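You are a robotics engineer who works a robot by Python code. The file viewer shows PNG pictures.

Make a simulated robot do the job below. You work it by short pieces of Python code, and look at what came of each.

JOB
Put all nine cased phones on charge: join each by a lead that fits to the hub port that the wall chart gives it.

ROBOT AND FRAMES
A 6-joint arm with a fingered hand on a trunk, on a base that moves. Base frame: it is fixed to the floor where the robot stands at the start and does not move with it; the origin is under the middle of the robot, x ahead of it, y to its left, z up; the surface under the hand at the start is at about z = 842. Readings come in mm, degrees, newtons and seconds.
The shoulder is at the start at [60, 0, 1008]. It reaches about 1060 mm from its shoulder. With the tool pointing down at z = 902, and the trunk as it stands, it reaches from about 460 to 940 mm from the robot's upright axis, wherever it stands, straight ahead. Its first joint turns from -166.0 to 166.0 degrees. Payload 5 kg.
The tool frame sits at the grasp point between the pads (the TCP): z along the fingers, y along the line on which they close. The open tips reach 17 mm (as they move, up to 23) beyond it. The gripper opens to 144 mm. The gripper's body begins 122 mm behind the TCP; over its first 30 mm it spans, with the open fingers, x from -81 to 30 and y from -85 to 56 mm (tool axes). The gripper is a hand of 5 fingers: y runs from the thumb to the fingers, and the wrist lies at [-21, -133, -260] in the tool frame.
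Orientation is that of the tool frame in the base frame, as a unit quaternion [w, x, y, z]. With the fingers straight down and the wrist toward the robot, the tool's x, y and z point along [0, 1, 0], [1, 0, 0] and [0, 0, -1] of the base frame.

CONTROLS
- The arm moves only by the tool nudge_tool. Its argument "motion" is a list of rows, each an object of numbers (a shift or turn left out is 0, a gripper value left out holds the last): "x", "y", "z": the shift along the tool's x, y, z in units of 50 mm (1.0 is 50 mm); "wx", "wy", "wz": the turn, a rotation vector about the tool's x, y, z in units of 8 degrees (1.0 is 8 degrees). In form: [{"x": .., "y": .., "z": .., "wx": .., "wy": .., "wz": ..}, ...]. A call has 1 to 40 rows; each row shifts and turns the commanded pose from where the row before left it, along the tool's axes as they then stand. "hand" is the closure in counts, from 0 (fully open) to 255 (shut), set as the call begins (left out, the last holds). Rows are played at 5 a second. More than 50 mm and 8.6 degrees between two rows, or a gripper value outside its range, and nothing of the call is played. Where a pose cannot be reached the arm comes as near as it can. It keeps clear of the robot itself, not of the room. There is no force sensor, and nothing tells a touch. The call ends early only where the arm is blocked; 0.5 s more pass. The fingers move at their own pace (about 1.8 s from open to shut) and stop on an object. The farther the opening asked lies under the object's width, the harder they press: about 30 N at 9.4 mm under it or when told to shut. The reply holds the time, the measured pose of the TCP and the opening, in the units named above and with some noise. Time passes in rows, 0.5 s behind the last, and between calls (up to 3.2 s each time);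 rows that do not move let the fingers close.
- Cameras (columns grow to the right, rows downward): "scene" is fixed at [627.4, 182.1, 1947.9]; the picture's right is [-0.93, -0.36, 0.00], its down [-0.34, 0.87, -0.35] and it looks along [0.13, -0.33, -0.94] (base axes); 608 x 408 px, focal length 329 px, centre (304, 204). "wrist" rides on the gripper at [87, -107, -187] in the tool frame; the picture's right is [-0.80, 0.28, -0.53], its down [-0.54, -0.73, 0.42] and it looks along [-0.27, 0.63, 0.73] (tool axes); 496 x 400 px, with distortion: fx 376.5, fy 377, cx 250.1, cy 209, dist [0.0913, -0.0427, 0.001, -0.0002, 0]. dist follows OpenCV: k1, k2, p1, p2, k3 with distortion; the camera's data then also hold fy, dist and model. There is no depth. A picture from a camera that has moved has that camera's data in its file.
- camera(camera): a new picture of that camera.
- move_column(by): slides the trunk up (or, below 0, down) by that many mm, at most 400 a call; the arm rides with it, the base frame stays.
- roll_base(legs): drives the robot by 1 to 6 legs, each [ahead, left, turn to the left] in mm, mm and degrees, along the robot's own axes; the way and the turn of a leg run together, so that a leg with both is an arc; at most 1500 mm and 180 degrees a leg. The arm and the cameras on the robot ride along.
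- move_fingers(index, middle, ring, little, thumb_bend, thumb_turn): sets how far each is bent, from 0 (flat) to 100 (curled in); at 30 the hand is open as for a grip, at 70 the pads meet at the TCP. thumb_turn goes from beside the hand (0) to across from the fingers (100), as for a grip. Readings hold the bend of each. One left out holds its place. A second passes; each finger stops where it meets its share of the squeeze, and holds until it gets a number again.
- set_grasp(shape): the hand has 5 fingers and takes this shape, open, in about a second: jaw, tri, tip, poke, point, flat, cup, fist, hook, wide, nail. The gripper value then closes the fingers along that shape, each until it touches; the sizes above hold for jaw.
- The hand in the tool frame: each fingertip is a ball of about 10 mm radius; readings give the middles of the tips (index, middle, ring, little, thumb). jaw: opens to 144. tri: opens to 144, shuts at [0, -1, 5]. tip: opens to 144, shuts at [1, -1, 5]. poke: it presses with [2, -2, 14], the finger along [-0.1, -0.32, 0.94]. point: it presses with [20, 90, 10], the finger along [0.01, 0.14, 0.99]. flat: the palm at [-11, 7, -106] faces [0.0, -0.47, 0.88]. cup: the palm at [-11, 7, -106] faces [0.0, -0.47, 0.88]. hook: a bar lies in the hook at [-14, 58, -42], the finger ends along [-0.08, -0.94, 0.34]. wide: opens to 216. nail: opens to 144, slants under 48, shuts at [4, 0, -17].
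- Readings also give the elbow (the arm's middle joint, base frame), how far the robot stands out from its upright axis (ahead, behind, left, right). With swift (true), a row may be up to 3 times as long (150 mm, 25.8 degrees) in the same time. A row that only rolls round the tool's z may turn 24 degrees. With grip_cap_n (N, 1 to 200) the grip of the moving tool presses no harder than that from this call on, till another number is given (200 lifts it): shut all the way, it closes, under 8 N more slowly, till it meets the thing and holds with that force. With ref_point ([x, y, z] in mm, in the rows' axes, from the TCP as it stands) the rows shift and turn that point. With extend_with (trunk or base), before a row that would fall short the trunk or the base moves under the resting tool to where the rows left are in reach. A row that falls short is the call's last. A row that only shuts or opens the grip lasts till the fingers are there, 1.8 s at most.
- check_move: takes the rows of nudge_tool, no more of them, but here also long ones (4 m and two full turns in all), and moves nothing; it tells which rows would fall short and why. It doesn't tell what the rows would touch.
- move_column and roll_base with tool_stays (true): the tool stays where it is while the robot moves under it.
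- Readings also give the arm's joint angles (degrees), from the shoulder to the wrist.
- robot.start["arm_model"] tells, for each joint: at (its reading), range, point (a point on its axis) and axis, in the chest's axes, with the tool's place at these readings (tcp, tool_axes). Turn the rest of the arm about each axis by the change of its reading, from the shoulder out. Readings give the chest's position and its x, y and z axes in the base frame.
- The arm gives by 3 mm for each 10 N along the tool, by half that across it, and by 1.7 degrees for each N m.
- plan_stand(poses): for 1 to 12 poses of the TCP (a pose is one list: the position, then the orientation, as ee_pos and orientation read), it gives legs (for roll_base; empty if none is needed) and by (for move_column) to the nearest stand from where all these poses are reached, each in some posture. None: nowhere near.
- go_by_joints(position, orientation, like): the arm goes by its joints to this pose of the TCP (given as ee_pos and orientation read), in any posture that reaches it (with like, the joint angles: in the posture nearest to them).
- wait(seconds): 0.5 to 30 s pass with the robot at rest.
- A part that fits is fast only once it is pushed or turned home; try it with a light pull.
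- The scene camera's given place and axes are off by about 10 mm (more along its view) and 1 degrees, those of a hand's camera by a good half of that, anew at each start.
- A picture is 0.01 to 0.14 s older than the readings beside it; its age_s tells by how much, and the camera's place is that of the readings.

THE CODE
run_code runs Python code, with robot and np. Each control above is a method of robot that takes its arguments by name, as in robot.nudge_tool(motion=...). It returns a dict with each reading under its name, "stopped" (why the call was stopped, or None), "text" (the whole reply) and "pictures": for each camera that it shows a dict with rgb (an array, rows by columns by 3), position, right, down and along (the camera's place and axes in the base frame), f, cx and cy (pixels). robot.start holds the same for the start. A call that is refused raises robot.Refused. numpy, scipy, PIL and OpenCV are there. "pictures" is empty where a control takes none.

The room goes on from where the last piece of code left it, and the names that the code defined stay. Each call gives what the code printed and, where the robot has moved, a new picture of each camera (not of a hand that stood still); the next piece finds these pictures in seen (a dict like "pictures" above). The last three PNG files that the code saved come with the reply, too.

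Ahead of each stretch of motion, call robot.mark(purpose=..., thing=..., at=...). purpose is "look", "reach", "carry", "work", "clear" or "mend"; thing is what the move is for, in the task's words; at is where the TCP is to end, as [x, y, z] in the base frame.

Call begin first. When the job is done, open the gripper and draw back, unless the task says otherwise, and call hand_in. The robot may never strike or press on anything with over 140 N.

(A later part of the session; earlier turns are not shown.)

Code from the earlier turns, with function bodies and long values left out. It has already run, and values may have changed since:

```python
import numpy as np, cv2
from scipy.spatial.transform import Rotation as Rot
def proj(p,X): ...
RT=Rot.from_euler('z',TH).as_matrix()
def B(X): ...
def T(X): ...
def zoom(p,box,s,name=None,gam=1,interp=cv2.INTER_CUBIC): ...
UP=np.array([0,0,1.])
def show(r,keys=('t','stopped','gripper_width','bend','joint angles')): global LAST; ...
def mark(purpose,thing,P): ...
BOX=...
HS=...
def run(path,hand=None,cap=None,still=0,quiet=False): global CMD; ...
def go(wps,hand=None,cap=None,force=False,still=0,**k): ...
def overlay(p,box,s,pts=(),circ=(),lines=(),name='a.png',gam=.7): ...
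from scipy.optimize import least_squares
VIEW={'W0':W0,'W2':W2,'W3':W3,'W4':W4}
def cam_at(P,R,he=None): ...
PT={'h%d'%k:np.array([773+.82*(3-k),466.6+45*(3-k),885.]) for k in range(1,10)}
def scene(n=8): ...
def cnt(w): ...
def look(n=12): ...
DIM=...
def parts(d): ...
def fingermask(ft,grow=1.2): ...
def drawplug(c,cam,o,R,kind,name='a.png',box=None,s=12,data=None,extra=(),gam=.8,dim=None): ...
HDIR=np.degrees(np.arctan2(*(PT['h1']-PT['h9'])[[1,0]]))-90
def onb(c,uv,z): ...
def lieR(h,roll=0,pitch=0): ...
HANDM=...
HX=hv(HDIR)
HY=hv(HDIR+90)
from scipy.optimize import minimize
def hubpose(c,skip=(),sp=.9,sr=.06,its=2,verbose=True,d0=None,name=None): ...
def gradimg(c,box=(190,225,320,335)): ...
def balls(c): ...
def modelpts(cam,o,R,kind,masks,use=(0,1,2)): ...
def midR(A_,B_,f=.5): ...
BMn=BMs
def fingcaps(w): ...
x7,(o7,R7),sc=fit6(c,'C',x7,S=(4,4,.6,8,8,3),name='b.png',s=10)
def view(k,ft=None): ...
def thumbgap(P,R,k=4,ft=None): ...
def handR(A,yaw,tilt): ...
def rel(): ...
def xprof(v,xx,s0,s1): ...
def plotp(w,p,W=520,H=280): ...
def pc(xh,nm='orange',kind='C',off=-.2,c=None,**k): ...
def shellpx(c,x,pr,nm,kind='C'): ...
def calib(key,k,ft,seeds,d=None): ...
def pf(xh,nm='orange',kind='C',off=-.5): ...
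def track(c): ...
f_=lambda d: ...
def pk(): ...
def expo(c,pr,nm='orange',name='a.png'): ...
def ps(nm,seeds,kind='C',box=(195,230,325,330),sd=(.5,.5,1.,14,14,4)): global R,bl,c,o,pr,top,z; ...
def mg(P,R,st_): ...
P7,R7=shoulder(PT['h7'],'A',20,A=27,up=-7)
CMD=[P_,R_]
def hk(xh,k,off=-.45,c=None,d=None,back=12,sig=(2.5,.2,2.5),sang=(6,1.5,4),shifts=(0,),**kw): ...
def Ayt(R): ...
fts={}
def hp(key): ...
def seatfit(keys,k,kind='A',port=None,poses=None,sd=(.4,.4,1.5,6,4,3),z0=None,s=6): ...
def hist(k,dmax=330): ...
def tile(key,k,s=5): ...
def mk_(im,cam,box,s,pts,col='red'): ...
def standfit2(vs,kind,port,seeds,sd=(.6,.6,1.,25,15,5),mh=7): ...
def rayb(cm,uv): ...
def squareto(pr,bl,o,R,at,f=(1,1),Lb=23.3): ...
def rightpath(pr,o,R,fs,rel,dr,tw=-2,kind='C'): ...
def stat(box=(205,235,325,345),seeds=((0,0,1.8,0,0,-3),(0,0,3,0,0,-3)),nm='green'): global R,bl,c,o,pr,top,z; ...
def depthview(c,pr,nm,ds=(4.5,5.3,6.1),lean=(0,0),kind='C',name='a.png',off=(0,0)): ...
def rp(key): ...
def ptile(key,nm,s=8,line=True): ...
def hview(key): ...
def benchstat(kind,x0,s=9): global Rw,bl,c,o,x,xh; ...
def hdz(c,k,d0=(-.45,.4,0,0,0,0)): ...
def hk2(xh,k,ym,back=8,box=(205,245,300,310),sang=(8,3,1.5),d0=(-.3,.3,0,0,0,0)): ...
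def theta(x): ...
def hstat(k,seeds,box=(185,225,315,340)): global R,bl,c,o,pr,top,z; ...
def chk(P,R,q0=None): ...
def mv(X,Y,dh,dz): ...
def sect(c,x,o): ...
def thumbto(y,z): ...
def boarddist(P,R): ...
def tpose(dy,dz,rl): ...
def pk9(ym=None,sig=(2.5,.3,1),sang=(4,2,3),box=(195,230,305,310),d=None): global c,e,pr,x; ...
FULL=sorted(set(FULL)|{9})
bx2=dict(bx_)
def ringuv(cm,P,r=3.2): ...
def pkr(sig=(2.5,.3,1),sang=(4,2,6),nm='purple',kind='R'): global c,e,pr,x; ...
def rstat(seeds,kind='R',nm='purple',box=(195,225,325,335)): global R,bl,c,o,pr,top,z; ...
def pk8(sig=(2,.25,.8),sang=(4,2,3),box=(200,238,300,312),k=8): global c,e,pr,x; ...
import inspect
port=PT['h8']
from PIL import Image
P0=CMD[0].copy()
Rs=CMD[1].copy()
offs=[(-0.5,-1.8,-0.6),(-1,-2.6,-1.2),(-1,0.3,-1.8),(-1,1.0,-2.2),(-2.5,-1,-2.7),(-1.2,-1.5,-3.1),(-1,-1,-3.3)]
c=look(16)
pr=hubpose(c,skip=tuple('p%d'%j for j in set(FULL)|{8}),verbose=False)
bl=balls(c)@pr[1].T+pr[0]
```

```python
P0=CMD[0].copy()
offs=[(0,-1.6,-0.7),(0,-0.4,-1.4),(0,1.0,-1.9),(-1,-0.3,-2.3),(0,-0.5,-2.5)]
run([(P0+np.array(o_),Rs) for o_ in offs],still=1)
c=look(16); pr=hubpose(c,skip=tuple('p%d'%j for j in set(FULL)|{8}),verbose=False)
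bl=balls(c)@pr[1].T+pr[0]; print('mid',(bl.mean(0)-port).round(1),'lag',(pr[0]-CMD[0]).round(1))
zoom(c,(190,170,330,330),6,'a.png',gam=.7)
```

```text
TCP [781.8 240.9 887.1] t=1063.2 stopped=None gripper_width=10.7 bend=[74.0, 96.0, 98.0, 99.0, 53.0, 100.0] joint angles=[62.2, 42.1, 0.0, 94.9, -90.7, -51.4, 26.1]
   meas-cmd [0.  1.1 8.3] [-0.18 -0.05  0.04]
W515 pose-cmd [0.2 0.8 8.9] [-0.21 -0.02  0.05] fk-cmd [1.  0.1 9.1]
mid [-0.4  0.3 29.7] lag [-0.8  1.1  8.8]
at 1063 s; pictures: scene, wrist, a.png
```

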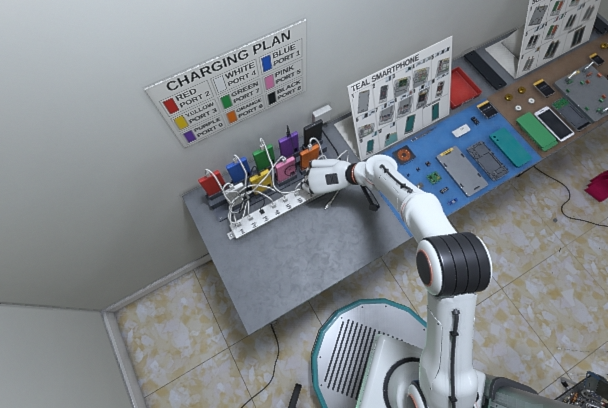

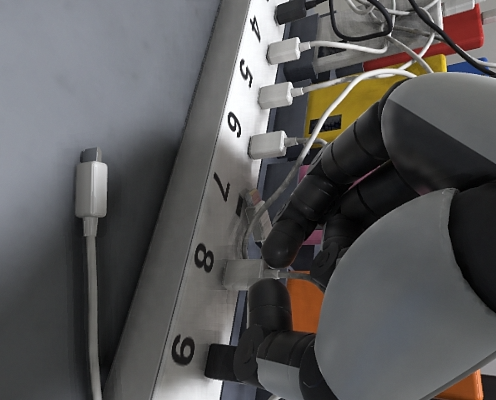

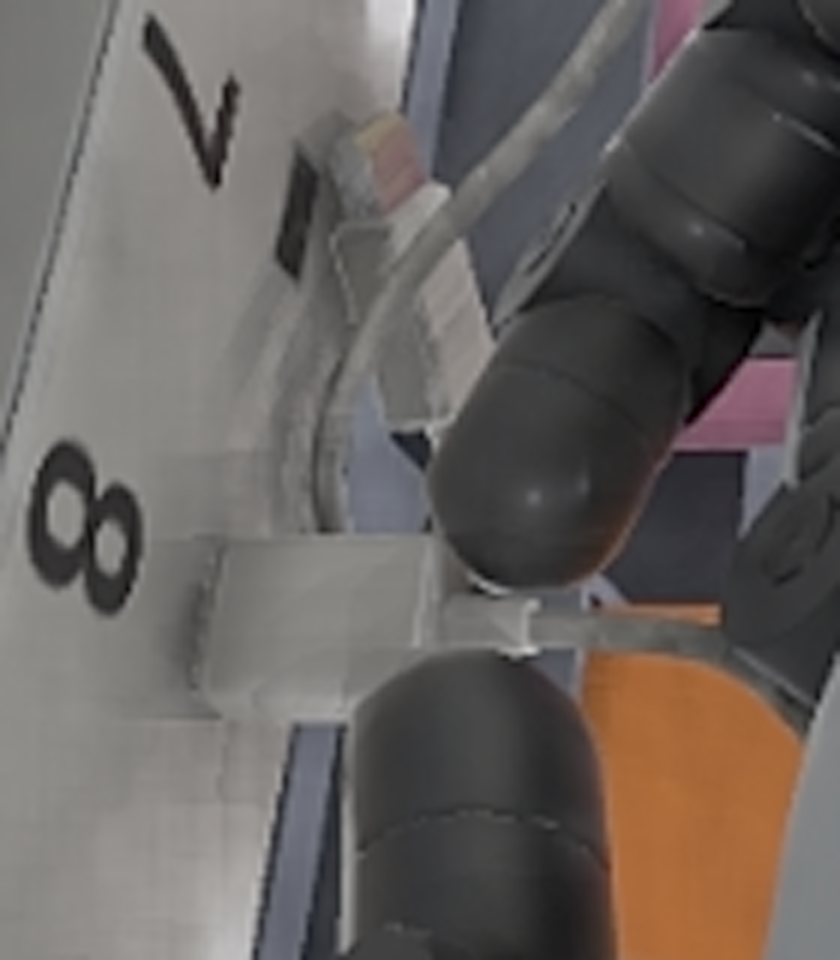

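```python
print({k:np.round(v,1).tolist() for k,v in PT.items()}); print(DIM['A'],DIM['C'])
s=scene(16); zoom(s,(250,120,370,220),8,'a.png',gam=.8)
```

```text
{'h1': [774.4, 558.5, 870.6], 'h2': [773.6, 513.5, 870.6], 'h3': [772.8, 468.5, 870.6], 'h4': [772.1, 423.5, 870.6], 'h5': [771.3, 378.5, 870.6], 'h6': [770.5, 333.5, 870.6], 'h7': [769.8, 288.5, 870.6], 'h8': [769.0, 243.5, 870.6], 'h9': [768.3, 198.5, 870.6], 'L3A': [652.7, 394.2, 848.7], 'L3s': [690.2, 401.7, 847.7], 'L5s': [486.7, 432.6, 844.8], 'L6A': [582.2, 497.0, 847.5], 'L6s': [553.9, 510.2, 846.8], 'L7s': [651.9, 240.9, 846.7], 'L9A': [643.7, 304.1, 847.5], 'red': [909.2, 563.7, 1028.4], 'L1A': [495.1, 665.0, 847.3], 'L1boot': [514.9, 663.8, 844.8], 'corner': [449.6, 697.6, 840.0], 'L2A': [503.1, 561.6, 847.5], 'L2s': [505.1, 528.0, 846.8], 'blue': [907.6, 469.7, 1028.4], 'white': [850.5, 517.8, 992.6], 'yellow': [848.9, 423.8, 992.6], 'green': [906.0, 375.7, 1028.4], 'purple': [904.4, 281.8, 1028.4], 'black': [902.8, 187.8, 1028.4], 'pink': [847.3, 329.8, 992.6], 'orange': [845.7, 235.8, 992.6]}
{'Lb': 23.3, 'Wb': 15.6, 'Tb': 8.3, 'rb': 1.1, 'Ls': 9.2, 'Ws': 12, 'Ts': 4.5, 'rs': 0.5, 'ch': 2, 'cd': 0.9, 'Lo': 8, 'r0': np.float64(2.9106717346162823), 'r1': np.float64(2.2392196066219046)} {'Lb': 23.3, 'Wb': 12.0, 'Tb': 6.5, 'rb': 0.8, 'Ls': 6.9, 'Ws': 8.3, 'Ts': 2.5, 'rs': 0.5, 'ch': 1.5, 'cd': 0.6, 'Lo': 8, 'r0': 2.8, 'r1': 2.2}
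at 1063 s; pictures: a.png
```

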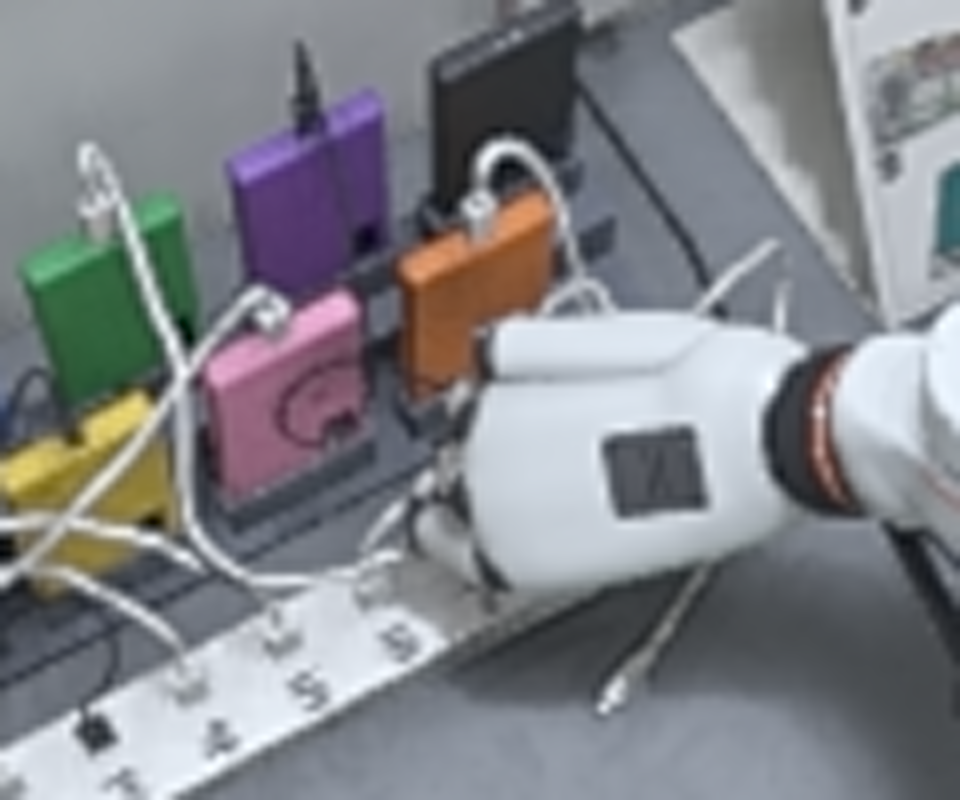

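```python
def freefit(vs,kind,o0,R0,sp=(2,2,2),sr=(10,10,10),floor=None,masks=None,its=(0,0,1)):
    "vs: list of (view,cam); free pose; floor: lowest point pulled to this z"
    V=np.r_[tuple(parts(DIM[kind])[:2])]; S=np.r_[sp,sr].astype(float); D=[]
    for v,cam in vs:
        m=proj(cam,B(o0-R0[:,0]*8)).astype(int); bx=(max(0,m[0]-60),max(0,m[1]-60),min(496,m[0]+60),min(400,m[1]+60)); GI,_=gradimg(v,bx)
        D.append((v,cam,GI,bx,fingermask(v['ft'],1.5)+[HANDM]+(masks or [])))
    def pose_(z):
        x=z*S; R=R0@Rot.from_rotvec(np.radians(x[3:])).as_matrix(); return o0+x[:3],R
    def cost(z,Ms,lev):
        o,R=pose_(z); t=0
        for (v,cam,GI,bx,mk),M in zip(D,Ms):
            uv=proj(cam,B(M[0]@R.T+o)); G=GI[lev]; i=np.clip((uv-bx[:2])*4-.5,0,np.array(G.shape[1::-1])-1.01); i0=i.astype(int); f=i-i0; fx,fy=f[:,:1],f[:,1:]
            g=(G[i0[:,1],i0[:,0]]*(1-fx)+G[i0[:,1],i0[:,0]+1]*fx)*(1-fy)+(G[i0[:,1]+1,i0[:,0]]*(1-fx)+G[i0[:,1]+1,i0[:,0]+1]*fx)*fy
            gn=np.linalg.norm(g[:,:3]*M[1][:,:1]+g[:,3:]*M[1][:,1:],axis=1)/1.73; t-=(M[2]*gn/(gn+(8,18)[lev])).sum()*.6
        if floor is not None: t+=.5*(((V@R.T)[:,2].min()+o[2]-floor)/.3)**2
        return t+.5*(z**2).sum()
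    z=np.zeros(6)
    for lev in its:
        o,R=pose_(z); Ms=[modelpts(d[1],B(o),RT@R,kind,d[4]) for d in D]
        r_=minimize(cost,z,args=(Ms,lev),method='Nelder-Mead',options=dict(xatol=.01,fatol=.01,maxfev=500,initial_simplex=np.r_[[z],z+np.diag(np.array([.6,.6,.6,3,3,3])/S*(1,.4)[lev])])); z=r_.x
    o,R=pose_(z); return -r_.fun,o,R
cam=cam_at(*pr)
for uv,z in [((245,193.3),871),((256.7,189.2),876),((245.8,208.7),875),((254.2,240.8),880),((254.2,240.8),886)]:
    print(uv,z,onb(cam,uv,z).round(1))
print(T(cam['position']))
```

```text
(245, 193.3) 871 [772.9 299.1 871. ]
(256.7, 189.2) 876 [778.4 304.9 876. ]
(245.8, 208.7) 875 [770.4 286.3 875. ]
(254.2, 240.8) 880 [778.6 268.  880. ]
(254.2, 240.8) 886 [767.3 263.  886. ]
[588.81 183.04 980.74]
at 1063 s; pictures: none, as the robot has not moved
```

```python
res=[]
V=np.r_[tuple(parts(DIM['A'])[:2])]
for h in (70,90,110):
  for roll in (-80,-45,0,45):
    for pitch in (10,25):
        R0=lieR(h,roll,pitch); z0=870.55-(V@R0.T)[:,2].min()
        o0=onb(cam,(254,203),z0)
        res.append(freefit([(c,cam)],'A',o0,R0,sp=(3,3,3),sr=(15,12,12),floor=870.55,its=(0,1)))
res.sort(key=lambda r:-r[0])
def hrp(R):
    x=R[:,0]; h=np.degrees(np.arctan2(x[1],x[0])); p=np.degrees(-np.arcsin(x[2])); Rr=lieR(h,0,p).T@R; return np.array([h,np.degrees(np.arctan2(Rr[2,1],Rr[1,1])),p])
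for f,o_,R_ in res[:6]: print(round(f,1),o_.round(1),hrp(R_).round(0),'tail',(o_-R_[:,0]*31.3).round(1))
drawplug(c,cam,B(res[0][1]),RT@res[0][2],'A','a.png',box=(215,175,305,265),s=10,gam=.7)
print((np.array(LAST['fingertips'])@pr[1].T+pr[0]).round(1))
```

```text
24.8 [764.4 293.4 883.4] [ 95.  40. -13.] tail [766.9 263.  876.2]
23.6 [765.  290.4 882.7] [ 72.  40. -11.] tail [755.6 261.2 876.6]
23.4 [759.1 282.2 885.3] [ 94. -44. -18.] tail [761.1 252.5 875.6]
22.7 [762.1 285.4 883. ] [106.  -0. -23.] tail [770.  257.7 870.9]
22.6 [764.  289.7 881.8] [107. -69.  -7.] tail [773.1 260.  877.7]
21.6 [773.2 294.  879.6] [ 77. -12.  -9.] tail [766.4 263.9 874.6]
[[772.3 258.5 900.4]
 [748.7 242.7 955.3]
 [759.7 234.  977.5]
 [768.7 230.4 993.6]
 [764.5 228.2 899.9]]
at 1063 s; pictures: a.png
```

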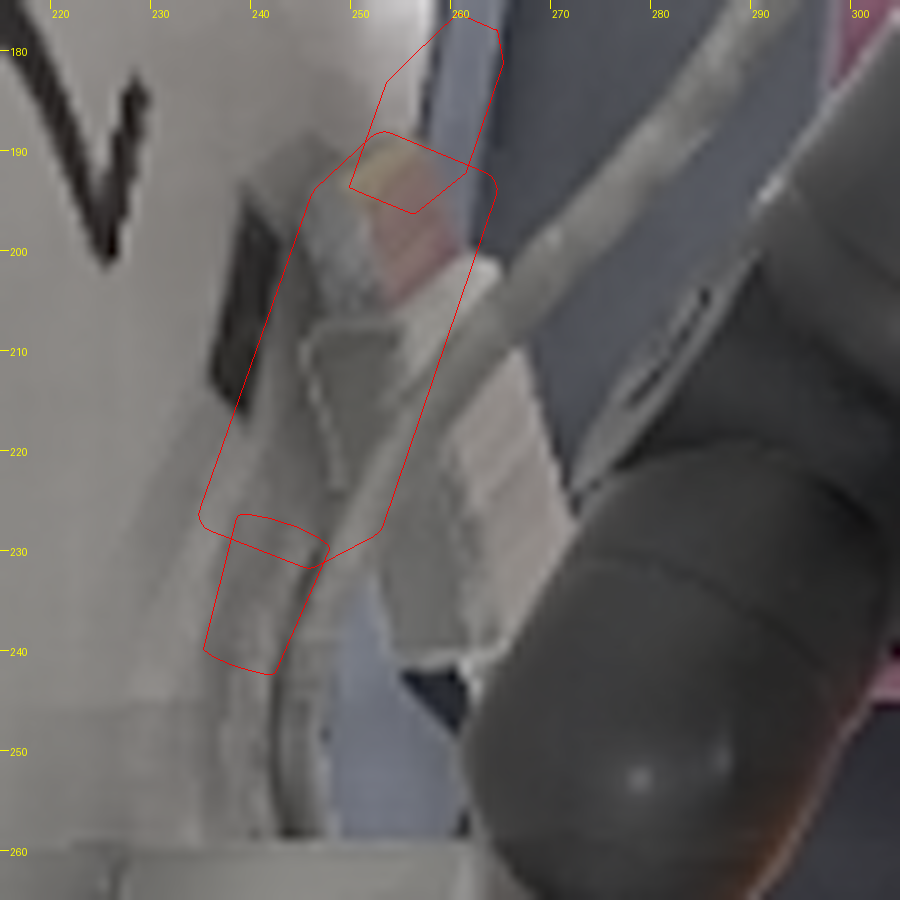

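```python
res=[]
for h in (95,115,130):
  for roll in (-20,0,20):
    for pitch in (-5,-20):
        R0=lieR(h,roll,pitch); z0=870.55-(V@R0.T)[:,2].min()
        o0=onb(cam,(254.5,205),z0)
        res.append(freefit([(c,cam)],'A',o0,R0,sp=(2,2,2),sr=(15,12,12),floor=870.55,its=(0,1)))
res.sort(key=lambda r:-r[0])
for f,o_,R_ in res[:6]: print(round(f,1),o_.round(1),hrp(R_).round(0),'tail',(o_-R_[:,0]*31.3).round(1))
drawplug(c,cam,B(res[0][1]),RT@res[0][2],'A','a.png',box=(215,175,305,265),s=10,gam=.7)
```

```text
16.0 [775.  291.5 877.2] [ 97. -29.  13.] tail [778.8 261.3 884.3]
16.0 [781.4 294.4 875.4] [125.  -9.   8.] tail [799.  268.9 879.8]
15.8 [776.1 292.7 877. ] [112. -17.  -1.] tail [787.9 263.7 876.3]
15.7 [776.9 291.4 877.4] [120. -31.  15.] tail [792.  265.2 885.6]
15.7 [775.3 290.2 877.4] [126. -29.   0.] tail [793.7 264.9 877.5]
15.4 [777.3 291.9 876.8] [101. -19.  -0.] tail [783.1 261.1 876.7]
at 1063 s; pictures: a.png
```

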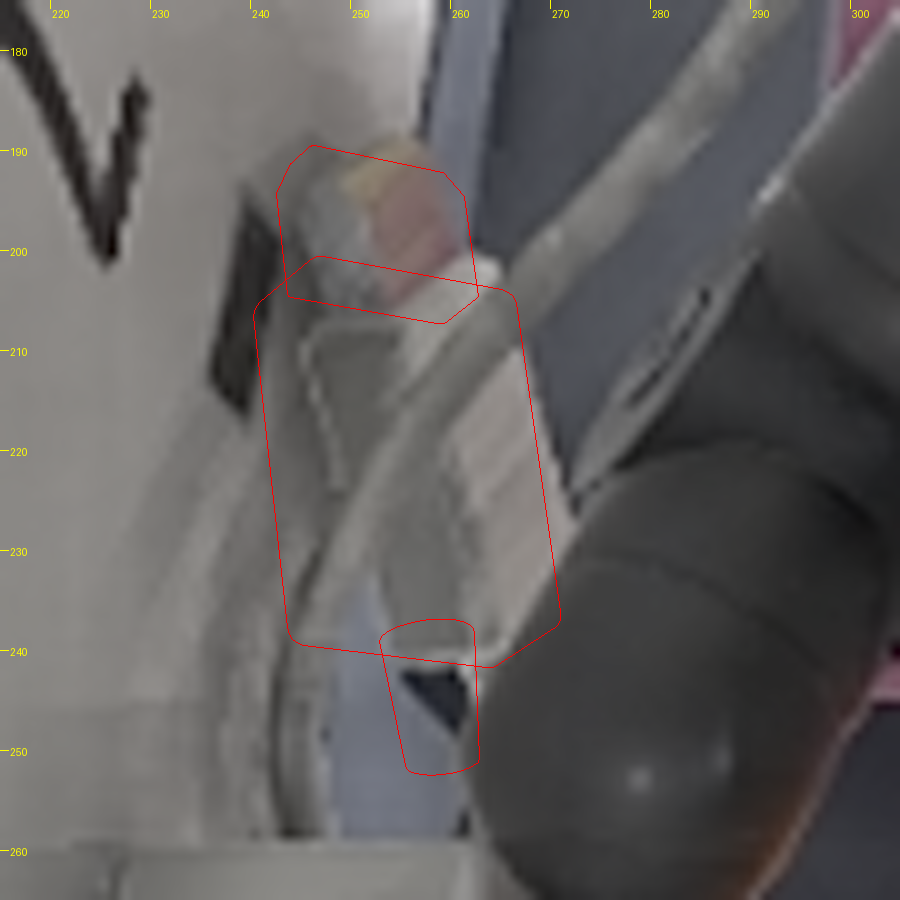

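```python
d=DIM['A']; Wb,Tb,Lb,Ls=d['Wb']/2-.3,d['Tb']/2-.3,d['Lb'],d['Ls']
R0=lieR(110,0,0); print(R0.round(2))
sv=np.sign(R0[:,1]@(T(cam['position'])-np.array([775,290,877]))); sw=np.sign(R0[2,2])
mp=np.array([[0,sv*Wb,-sw*Tb],[0,sv*Wb,sw*Tb],[0,-sv*Wb,sw*Tb],[-Lb,sv*Wb,sw*Tb],[-Lb,sv*Wb,-sw*Tb],[Ls,sv*5.2,-sw*1.5],[Ls,sv*5.2,sw*1.5],[Ls,-sv*5.2,sw*1.5]])
uv=np.array([(245.3,209),(254,207.3),(264.5,201),(262,240),(254,242),(245,194.5),(249.5,192.5),(256.5,188.5)])
def f(x):
    R=lieR(*x[3:]); return np.r_[(proj(cam,B(mp@R.T+x[:3]))-uv).ravel(),((V@R.T)[:,2].min()+x[2]-870.55)*1]
r_=least_squares(f,[778,292,876,110,0,0]); x=r_.x; print(x.round(1),r_.fun.round(1)); R_=lieR(*x[3:]); o_=x[:3]
print('tail',(o_-R_[:,0]*31.3).round(1),'tip',(o_+R_[:,0]*9.2).round(1))
drawplug(c,cam,B(o_),RT@R_,'A','a.png',box=(215,175,305,265),s=10,gam=.7)
# hub rear edge
print([onb(cam,u,870.55).round(1) for u in [(257.5,180),(248,235),(240,300)]])
```

```text
[[-0.34  0.94  0.  ]
 [ 0.94  0.34  0.  ]
 [ 0.    0.   -1.  ]]
[781.9 295.5 874.3 135.2  -4.2  -3.8] [-1.1 -0.4  0.4 -0.   0.1 -0.6  1.4  1.3 -0.7  0.1  0.3 -0.9 -0.2  0.5  0.1  0.1 -0.7]
tail [804.  273.5 876.4] tip [775.4 302.  873.7]
[array([787.2, 318.1, 870.6]), array([786.7, 275.9, 870.6]), array([790. , 234.7, 870.6])]
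at 1063 s; pictures: a.png
```

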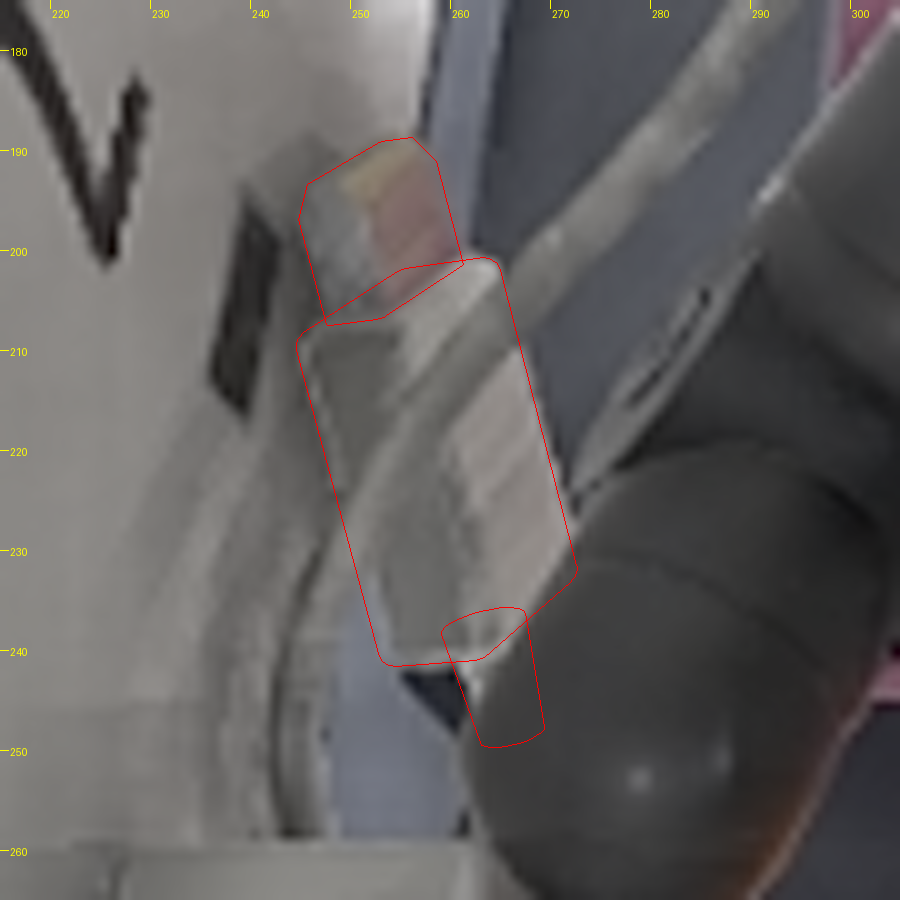

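```python
print(sorted(fts.keys())); print(np.array(LAST['fingertips']).round(1))
Pn=pr[0]
for w in sorted(fts.keys()):
    if w<26: print(w,thumbgap(Pn,Rs,9,fts[w]))
print(thumbgap(Pn,Rs,9))
```

```text
[0, 1, 2, 3, 4, 5, 6, 7, 8, 9, 10, 11, 12, 13, 14, 15, 16, 17, 18, 19, 20, 21, 22, 23, 24, 26, 72]
[[  4.   15.  -17.6]
 [-11.9  -4.9 -73.9]
 [-35.2  -9.6 -85.1]
 [-52.2 -10.1 -93.1]
 [  3.1 -16.3 -17.5]]
0 [(4.0, 1.4), (37.9, 42.8), (56.2, 59.8)]
1 [(2.8, 1.1), (37.9, 42.8), (56.2, 59.8)]
2 [(2.7, 1.6), (37.9, 42.8), (56.2, 59.8)]
3 [(4.7, 3.6), (38.4, 43.3), (56.6, 60.2)]
4 [(5.0, 3.7), (40.7, 45.5), (58.9, 62.5)]
5 [(2.5, 0.8), (39.2, 44.2), (57.4, 61.0)]
6 [(2.5, 0.8), (39.2, 44.2), (57.4, 61.0)]
7 [(2.3, 1.6), (41.2, 46.1), (59.4, 63.0)]
8 [(3.9, 2.8), (41.2, 46.1), (59.4, 63.0)]
9 [(3.2, 1.9), (41.2, 46.1), (59.4, 63.0)]
10 [(3.4, 3.0), (41.3, 46.2), (59.6, 63.1)]
11 [(5.3, 3.4), (41.5, 46.3), (59.9, 63.3)]
12 [(4.1, 2.6), (44.5, 49.6), (62.5, 66.3)]
13 [(3.7, 2.5), (45.5, 50.5), (63.6, 67.3)]
14 [(3.7, 2.5), (44.4, 49.3), (62.6, 66.1)]
15 [(1.4, 0.9), (45.5, 50.4), (63.7, 67.2)]
16 [(3.2, 2.1), (46.9, 51.8), (65.2, 68.7)]
17 [(2.8, 2.0), (47.0, 51.9), (65.2, 68.8)]
18 [(3.0, 2.1), (47.3, 52.4), (65.3, 69.0)]
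19 [(3.0, 2.1), (48.7, 53.8), (66.7, 70.5)]
20 [(1.3, 0.9), (48.8, 53.8), (66.9, 70.6)]
21 [(3.9, 3.0), (48.6, 53.5), (66.7, 70.3)]
22 [(3.9, 3.6), (49.3, 54.4), (67.2, 71.0)]
23 [(0.9, 1.1), (49.8, 54.8), (67.9, 71.5)]
24 [(3.5, 3.0), (49.8, 54.8), (67.9, 71.5)]
[(3.6, 2.4), (43.2, 47.8), (61.6, 64.9)]
at 1063 s; pictures: none, as the robot has not moved
```

```python
P0=CMD[0].copy(); fw=Rs[:,2]
mark('clear','hub plug in port 8',P0+[-1,2,8]-fw*42)
run([(P0+[0,.5,3],Rs),(P0+[0,1,6],Rs),(P0+[0,1.3,7.5],Rs)],cap=7)
P1=CMD[0].copy()
run([(P1,Rs)]*2+[(P1-fw*d_+[0,.5,0],Rs) for d_ in (2,6,12,20,30,38,42)],hand=cnt(18))
FULL=[1,2,3,4,5,6,8,9]
c=look(16); pr=hubpose(c,skip=tuple('p%d'%j for j in range(1,10)),verbose=False)
zoom(c,(130,100,400,360),4,'a.png',gam=.7)
```

```text
TCP [780.8 241.6 888.2] t=1064.3 stopped=None gripper_width=8.6 bend=[74.0, 98.0, 100.0, 100.0, 53.0, 100.0] joint angles=[62.1, 41.8, 0.0, 95.0, -91.1, -51.4, 26.6]
   meas-cmd [-0.9  0.5  1.9] [-0.3   0.18  0.26]
TCP [758.2 247.6 923.6] t=1067.3 stopped=None gripper_width=18.4 bend=[72.0, 93.0, 95.0, 96.0, 50.0, 100.0] joint angles=[62.5, 35.2, 0.0, 100.5, -92.1, -52.0, 28.0]
   meas-cmd [-0.6  0.7  2.5] [-0.24  0.08  0.18]
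W516 pose-cmd [-0.9  0.6  2.6] [-0.28  0.09  0.12] fk-cmd [ 0.3 -0.3  3.9]
at 1067 s; pictures: scene, wrist, a.png
```

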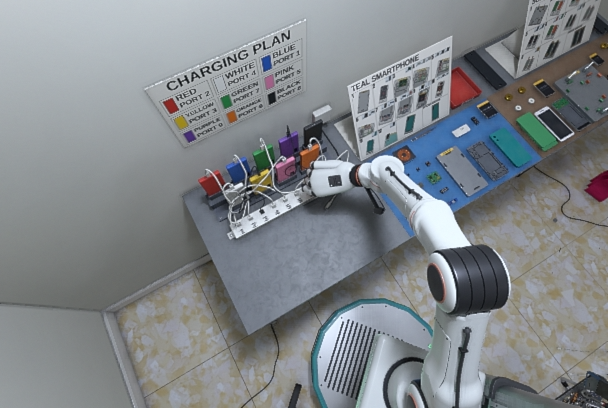

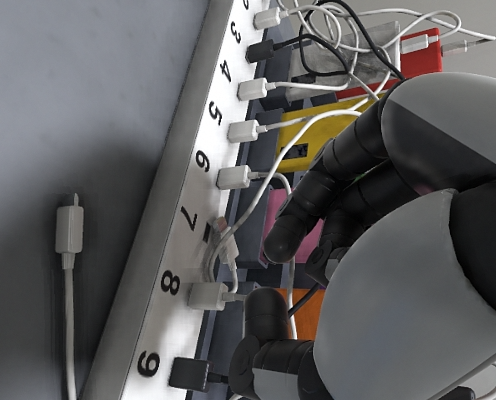

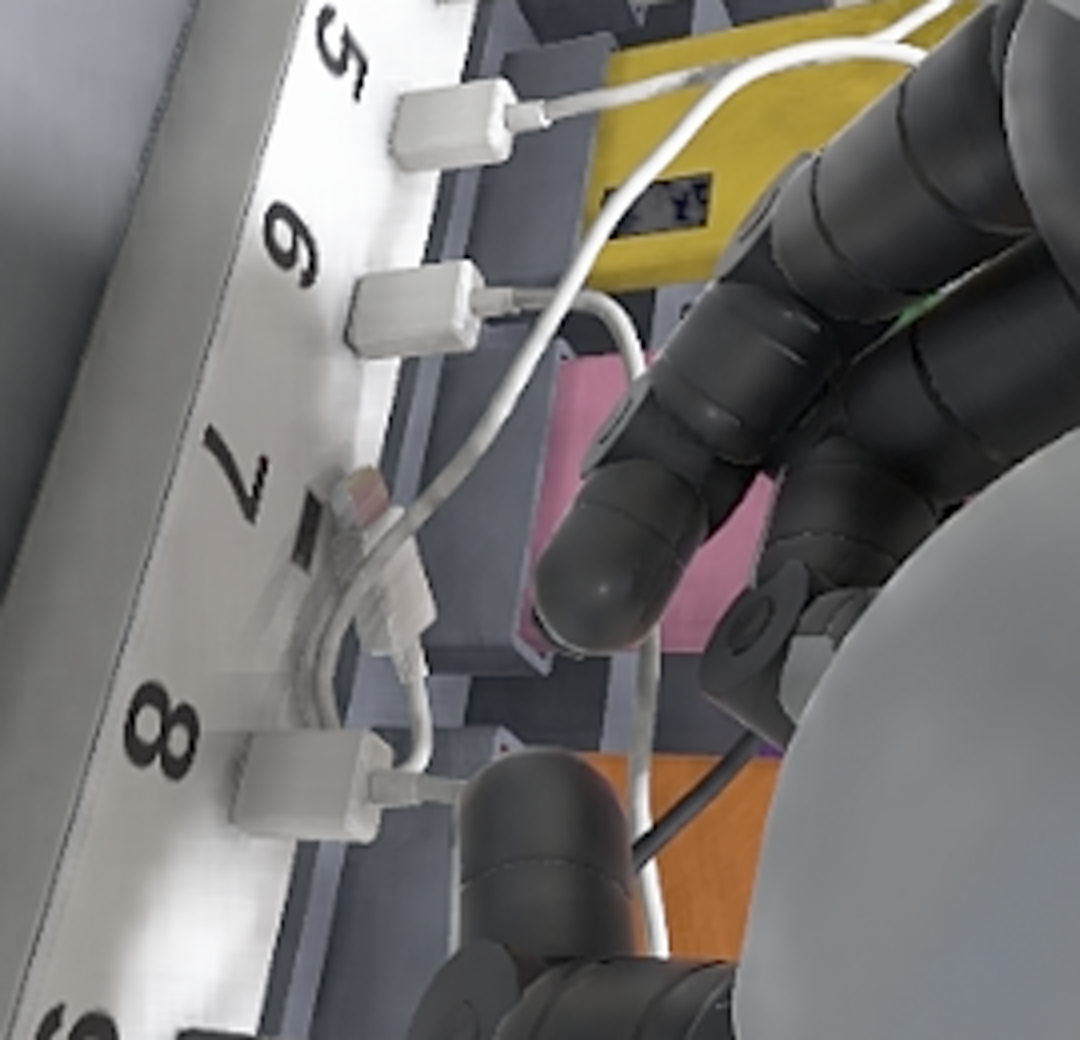

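```python
s=scene(24); zoom(s,(255,150,335,220),12,'a.png',gam=.8)
c516=c; pr516=pr; cam516=cam_at(*pr); cam515=cam
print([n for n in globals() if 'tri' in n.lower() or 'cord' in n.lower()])
print(BOX); print(HS); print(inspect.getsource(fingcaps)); print(bx2)
def f(x):
    R=lieR(*x[3:]); return np.r_[(proj(cam515,B(mp@R.T+x[:3]))-uv).ravel(),((V@R.T)[:,2].min()+x[2]-870.55)*1]
f_,o7,R7=freefit([(VIEW['W515'],cam515),(c516,cam516)],'A',o_,R_,sp=(1,1,1),sr=(6,4,4),floor=870.55,its=(1,1)); print(f_,o7.round(1),hrp(R7).round(1))
drawplug(c516,cam516,B(o7),RT@R7,'A','b.png',box=(180,200,280,300),s=9,gam=.7)
```

```text
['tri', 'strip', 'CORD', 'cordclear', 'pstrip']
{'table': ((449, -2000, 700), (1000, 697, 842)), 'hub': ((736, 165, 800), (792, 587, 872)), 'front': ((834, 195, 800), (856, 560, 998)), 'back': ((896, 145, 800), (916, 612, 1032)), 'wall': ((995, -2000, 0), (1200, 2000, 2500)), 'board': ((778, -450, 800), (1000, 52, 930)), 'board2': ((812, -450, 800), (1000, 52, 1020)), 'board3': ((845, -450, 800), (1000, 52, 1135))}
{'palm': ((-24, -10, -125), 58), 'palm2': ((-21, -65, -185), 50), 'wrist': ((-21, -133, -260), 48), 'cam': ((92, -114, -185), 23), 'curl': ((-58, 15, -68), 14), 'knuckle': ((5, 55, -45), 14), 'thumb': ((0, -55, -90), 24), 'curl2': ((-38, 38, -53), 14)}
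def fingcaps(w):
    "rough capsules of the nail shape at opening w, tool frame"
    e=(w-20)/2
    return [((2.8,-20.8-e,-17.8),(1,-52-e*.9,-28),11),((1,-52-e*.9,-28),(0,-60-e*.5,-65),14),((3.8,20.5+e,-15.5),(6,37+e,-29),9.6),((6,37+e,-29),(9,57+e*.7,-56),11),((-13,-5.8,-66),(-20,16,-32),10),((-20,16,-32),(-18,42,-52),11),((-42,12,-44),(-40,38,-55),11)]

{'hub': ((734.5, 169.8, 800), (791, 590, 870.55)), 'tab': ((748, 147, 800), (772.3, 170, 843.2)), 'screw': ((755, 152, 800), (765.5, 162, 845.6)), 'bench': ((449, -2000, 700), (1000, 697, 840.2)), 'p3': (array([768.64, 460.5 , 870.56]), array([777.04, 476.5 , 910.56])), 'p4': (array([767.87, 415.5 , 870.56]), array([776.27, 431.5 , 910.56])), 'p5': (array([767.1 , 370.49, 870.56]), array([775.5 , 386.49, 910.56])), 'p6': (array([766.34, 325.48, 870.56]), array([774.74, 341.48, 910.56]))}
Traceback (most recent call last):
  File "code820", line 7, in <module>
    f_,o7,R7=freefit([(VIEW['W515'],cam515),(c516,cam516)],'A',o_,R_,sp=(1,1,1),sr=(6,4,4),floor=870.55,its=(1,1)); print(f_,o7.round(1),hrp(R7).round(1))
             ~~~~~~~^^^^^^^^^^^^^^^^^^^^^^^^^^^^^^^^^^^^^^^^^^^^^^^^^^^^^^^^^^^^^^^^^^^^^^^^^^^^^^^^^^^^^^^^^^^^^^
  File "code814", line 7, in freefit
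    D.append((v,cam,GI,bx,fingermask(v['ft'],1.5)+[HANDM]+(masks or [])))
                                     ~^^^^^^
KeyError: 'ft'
at 1067 s; pictures: a.png
```

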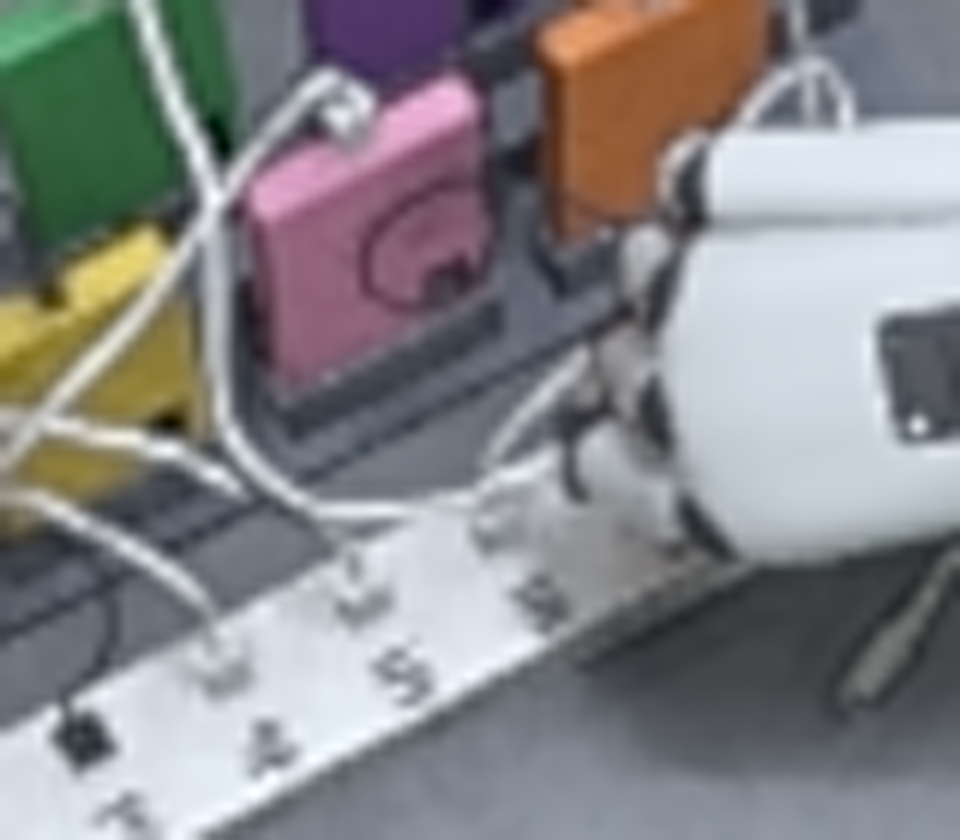

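```python
v515=view('W515')
f_,o7,R7=freefit([(v515,cam515),(c516,cam516)],'A',o_,R_,sp=(1,1,1),sr=(6,4,4),floor=870.55,its=(1,1)); print(f_,o7.round(1),hrp(R7).round(1))
drawplug(c516,cam516,B(o7),RT@R7,'A','b.png',box=(180,200,280,300),s=9,gam=.7)
def pdist(p,L):
    L=np.array(L,float); a=L[:-1]; b=L[1:]; t=np.clip(((p-a)*(b-a)).sum(1)/((b-a)**2).sum(1),0,1); return np.linalg.norm(a+t[:,None]*(b-a)-p,axis=1).min()
def raytri(cam0,pts,others,zr=(860,1060)):
    out=[]
    for u in pts:
        C=T(cam0['position']); D=onb(cam0,u,870.)-C; D/=np.linalg.norm(D); ts=np.arange(130,420,1.); Q=C+ts[:,None]*D
        e=np.array([sum((pdist(proj(cm,B(q)),L)/sg)**2 for cm,L,sg in others) for q in Q]); i=e.argmin(); ok=ts[e<e.min()+2]
        print(u,Q[i].round(0),'e %.1f'%e.min(),'range',ok.min()-ts[i],ok.max()-ts[i]); out.append(Q[i])
    return np.array(out)
L516=[(212,282),(211.3,272.5),(212.5,260),(218.8,247.5),(232.5,230),(250,210),(265,183.8),(280,157.5),(300,133.8),(317.5,118.8),(342.5,112)]
L515=[(247,266),(245.3,258.3),(244.2,248.3),(246.7,235),(255,219.2),(266.7,205),(281.7,190),(293.3,173.3),(310,130),(345,85),(380,72),(410,73)]
Ls=np.array([(140,10),(205,180),(215,300),(225,420),(270,485),(330,512),(420,512),(480,495),(550,460),(620,420),(680,370)])/12+[255,150]
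G7=raytri(cam516,L516,[(cam515,L515,1.),(s,Ls,.5)])
print('orange')
Lo=np.array([(480,480),(500,440),(540,395),(585,355),(740,135),(780,85),(820,65)])/12+[255,150]
GO=raytri(cam516,[(272,175),(283,178),(289,190),(292,265),(290,290),(291,315),(294,338)],[(s,Lo,.5)])
```

```text
38.539349959870584 [781.4 295.3 874.6] [136.2  -1.    3. ]
(212, 282) [791. 259. 869.] e 1.3 range -3.0 3.0
(211.3, 272.5) [790. 266. 868.] e 0.9 range -3.0 3.0
(212.5, 260) [788. 275. 868.] e 3.1 range -4.0 3.0
(218.8, 247.5) [785. 284. 873.] e 1.3 range -4.0 3.0
(232.5, 230) [781. 295. 884.] e 0.7 range -4.0 4.0
(250, 210) [775. 307. 899.] e 0.3 range -3.0 4.0
(265, 183.8) [774. 327. 908.] e 6.6 range -4.0 3.0
(280, 157.5) [823. 387. 893.] e 0.8 range -3.0 4.0
(300, 133.8) [801. 391. 919.] e 10.2 range -9.0 3.0
(317.5, 118.8) [780. 384. 941.] e 0.1 range -12.0 8.0
(342.5, 112) [790. 396. 957.] e 1.0 range -3.0 3.0
orange
(272, 175) [775. 335. 912.] e 0.0 range -2.0 3.0
(283, 178) [776. 332. 921.] e 0.0 range -2.0 3.0
(289, 190) [779. 323. 925.] e 0.0 range -2.0 3.0
(292, 265) [798. 275. 926.] e 0.0 range -3.0 2.0
(290, 290) [806. 260. 923.] e 0.0 range -3.0 2.0
(291, 315) [813. 245. 923.] e 0.0 range -2.0 3.0
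(294, 338) [819. 231. 924.] e 0.0 range -2.0 3.0
at 1067 s; pictures: b.png
```

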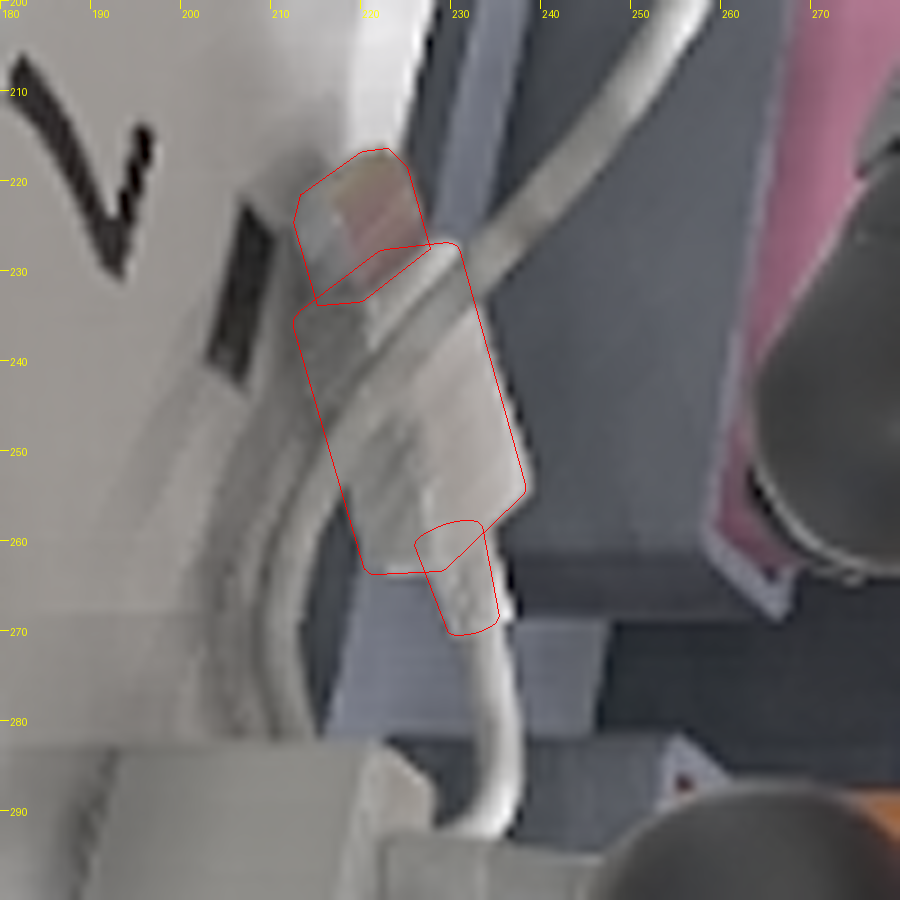

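```python
Rk=handR(58,12,0); print((Rk@np.array([-.1,-.32,.94])).round(2))
Pk=np.array([735,290,945.])
mark('mend','the green phone\'s lead, whose hub plug came out',Pk)
go([(CMD[0]+[-16,8,14],midR(Rs,Rk,.3)),(Pk,Rk)])
r=robot.set_grasp(shape='poke'); show(r,('t','bend','fingertips','gripper_width'))
c=look(16); pr=hubpose(c,skip=tuple('p%d'%j for j in range(1,10) if j!=7),verbose=False); cam517=cam_at(*pr); c517=c
zoom(c,(120,100,400,380),3.5,'a.png',gam=.7)
```

```text
[ 0.63 -0.2  -0.74]
  sim: rows 6 err 0.0 jump 6 margin 47 q5 54..76 clear 56 ('curl', 'front') q [  62.   38.    0.   90. -104.  -76.   36.]
TCP [733.4 289.3 947. ] t=1068.7 stopped=None gripper_width=18.4 bend=[72.0, 93.0, 95.0, 96.0, 50.0, 100.0] joint angles=[61.6, 38.0, 0.0, 90.1, -104.5, -75.7, 35.8]
   meas-cmd [-1.6 -0.7  2. ] [-0.47  0.04  0.2 ]
TCP [733.5 289.7 947.1] t=1070.3 bend=[65.0, 90.0, 92.0, 92.0, 100.0, 96.0] fingertips=[[1.6, 9.8, 6.9], [-11.9, -4.9, -59.5], [-36.5, -9.9, -71.4], [-54.8, -12.8, -79.5], [14.2, 1.0, -55.1]] gripper_width=0.0
W517 pose-cmd [-1.1  0.2  1.9] [-0.23 -0.09 -0.13] fk-cmd [-0.5  0.2  2.1]
at 1070 s; pictures: scene, wrist, a.png
```

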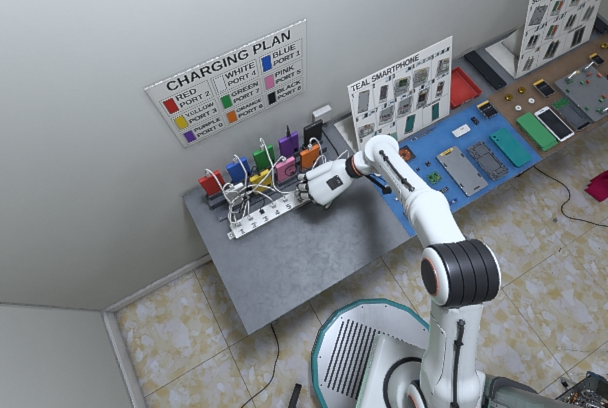

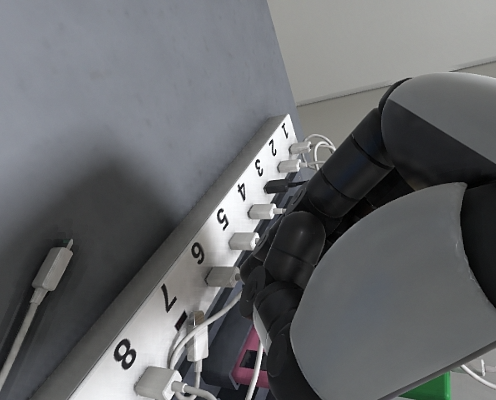

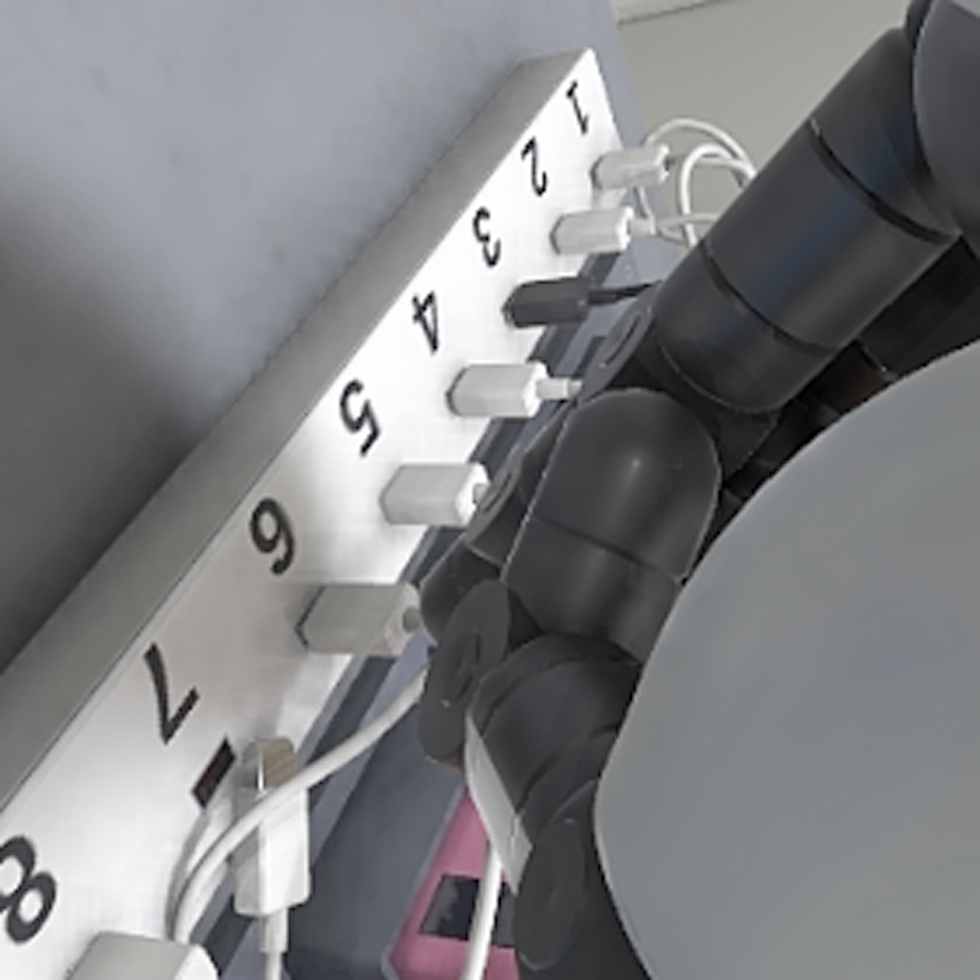

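```python
r=robot.set_grasp(shape='point'); show(r,('t','bend','fingertips','gripper_width'))
c=look(16); pr=hubpose(c,skip=tuple('p%d'%j for j in range(1,10) if j!=7),verbose=False); cam518=cam_at(*pr); c518=c
ft=np.array(LAST['fingertips']); print((ft@pr[1].T+pr[0]).round(1)); print(proj(cam518,B(ft[0]@pr[1].T+pr[0])))
overlay(c,(130,100,370,400),4,lines=[proj(cam518,B(G7[[0,1,2,3,4,5,6,9,10]])).tolist(),proj(cam518,B(GO)).tolist()],name='a.png',gam=.7)
```

```text
TCP [733.5 289.7 947.1] t=1071.9 bend=[28.0, 97.0, 97.0, 97.0, 100.0, 63.0] fingertips=[[19.4, 85.3, 2.1], [-13.4, -10.7, -76.2], [-35.3, -14.7, -81.3], [-53.3, -15.6, -89.2], [25.6, 46.0, -38.1]] gripper_width=0.0
W518 pose-cmd [-1.1  0.2  1.9] [-0.23 -0.1  -0.15] fk-cmd [-0.2  0.3  2.8]
[[ 702.4  371.2  934.2]
 [ 707.1  274.7 1018.4]
 [ 723.4  273.9 1034.4]
 [ 734.4  275.2 1050.7]
 [ 683.8  327.7  965.2]]
[270.26 170.  ]
at 1072 s; pictures: scene, wrist, a.png
```

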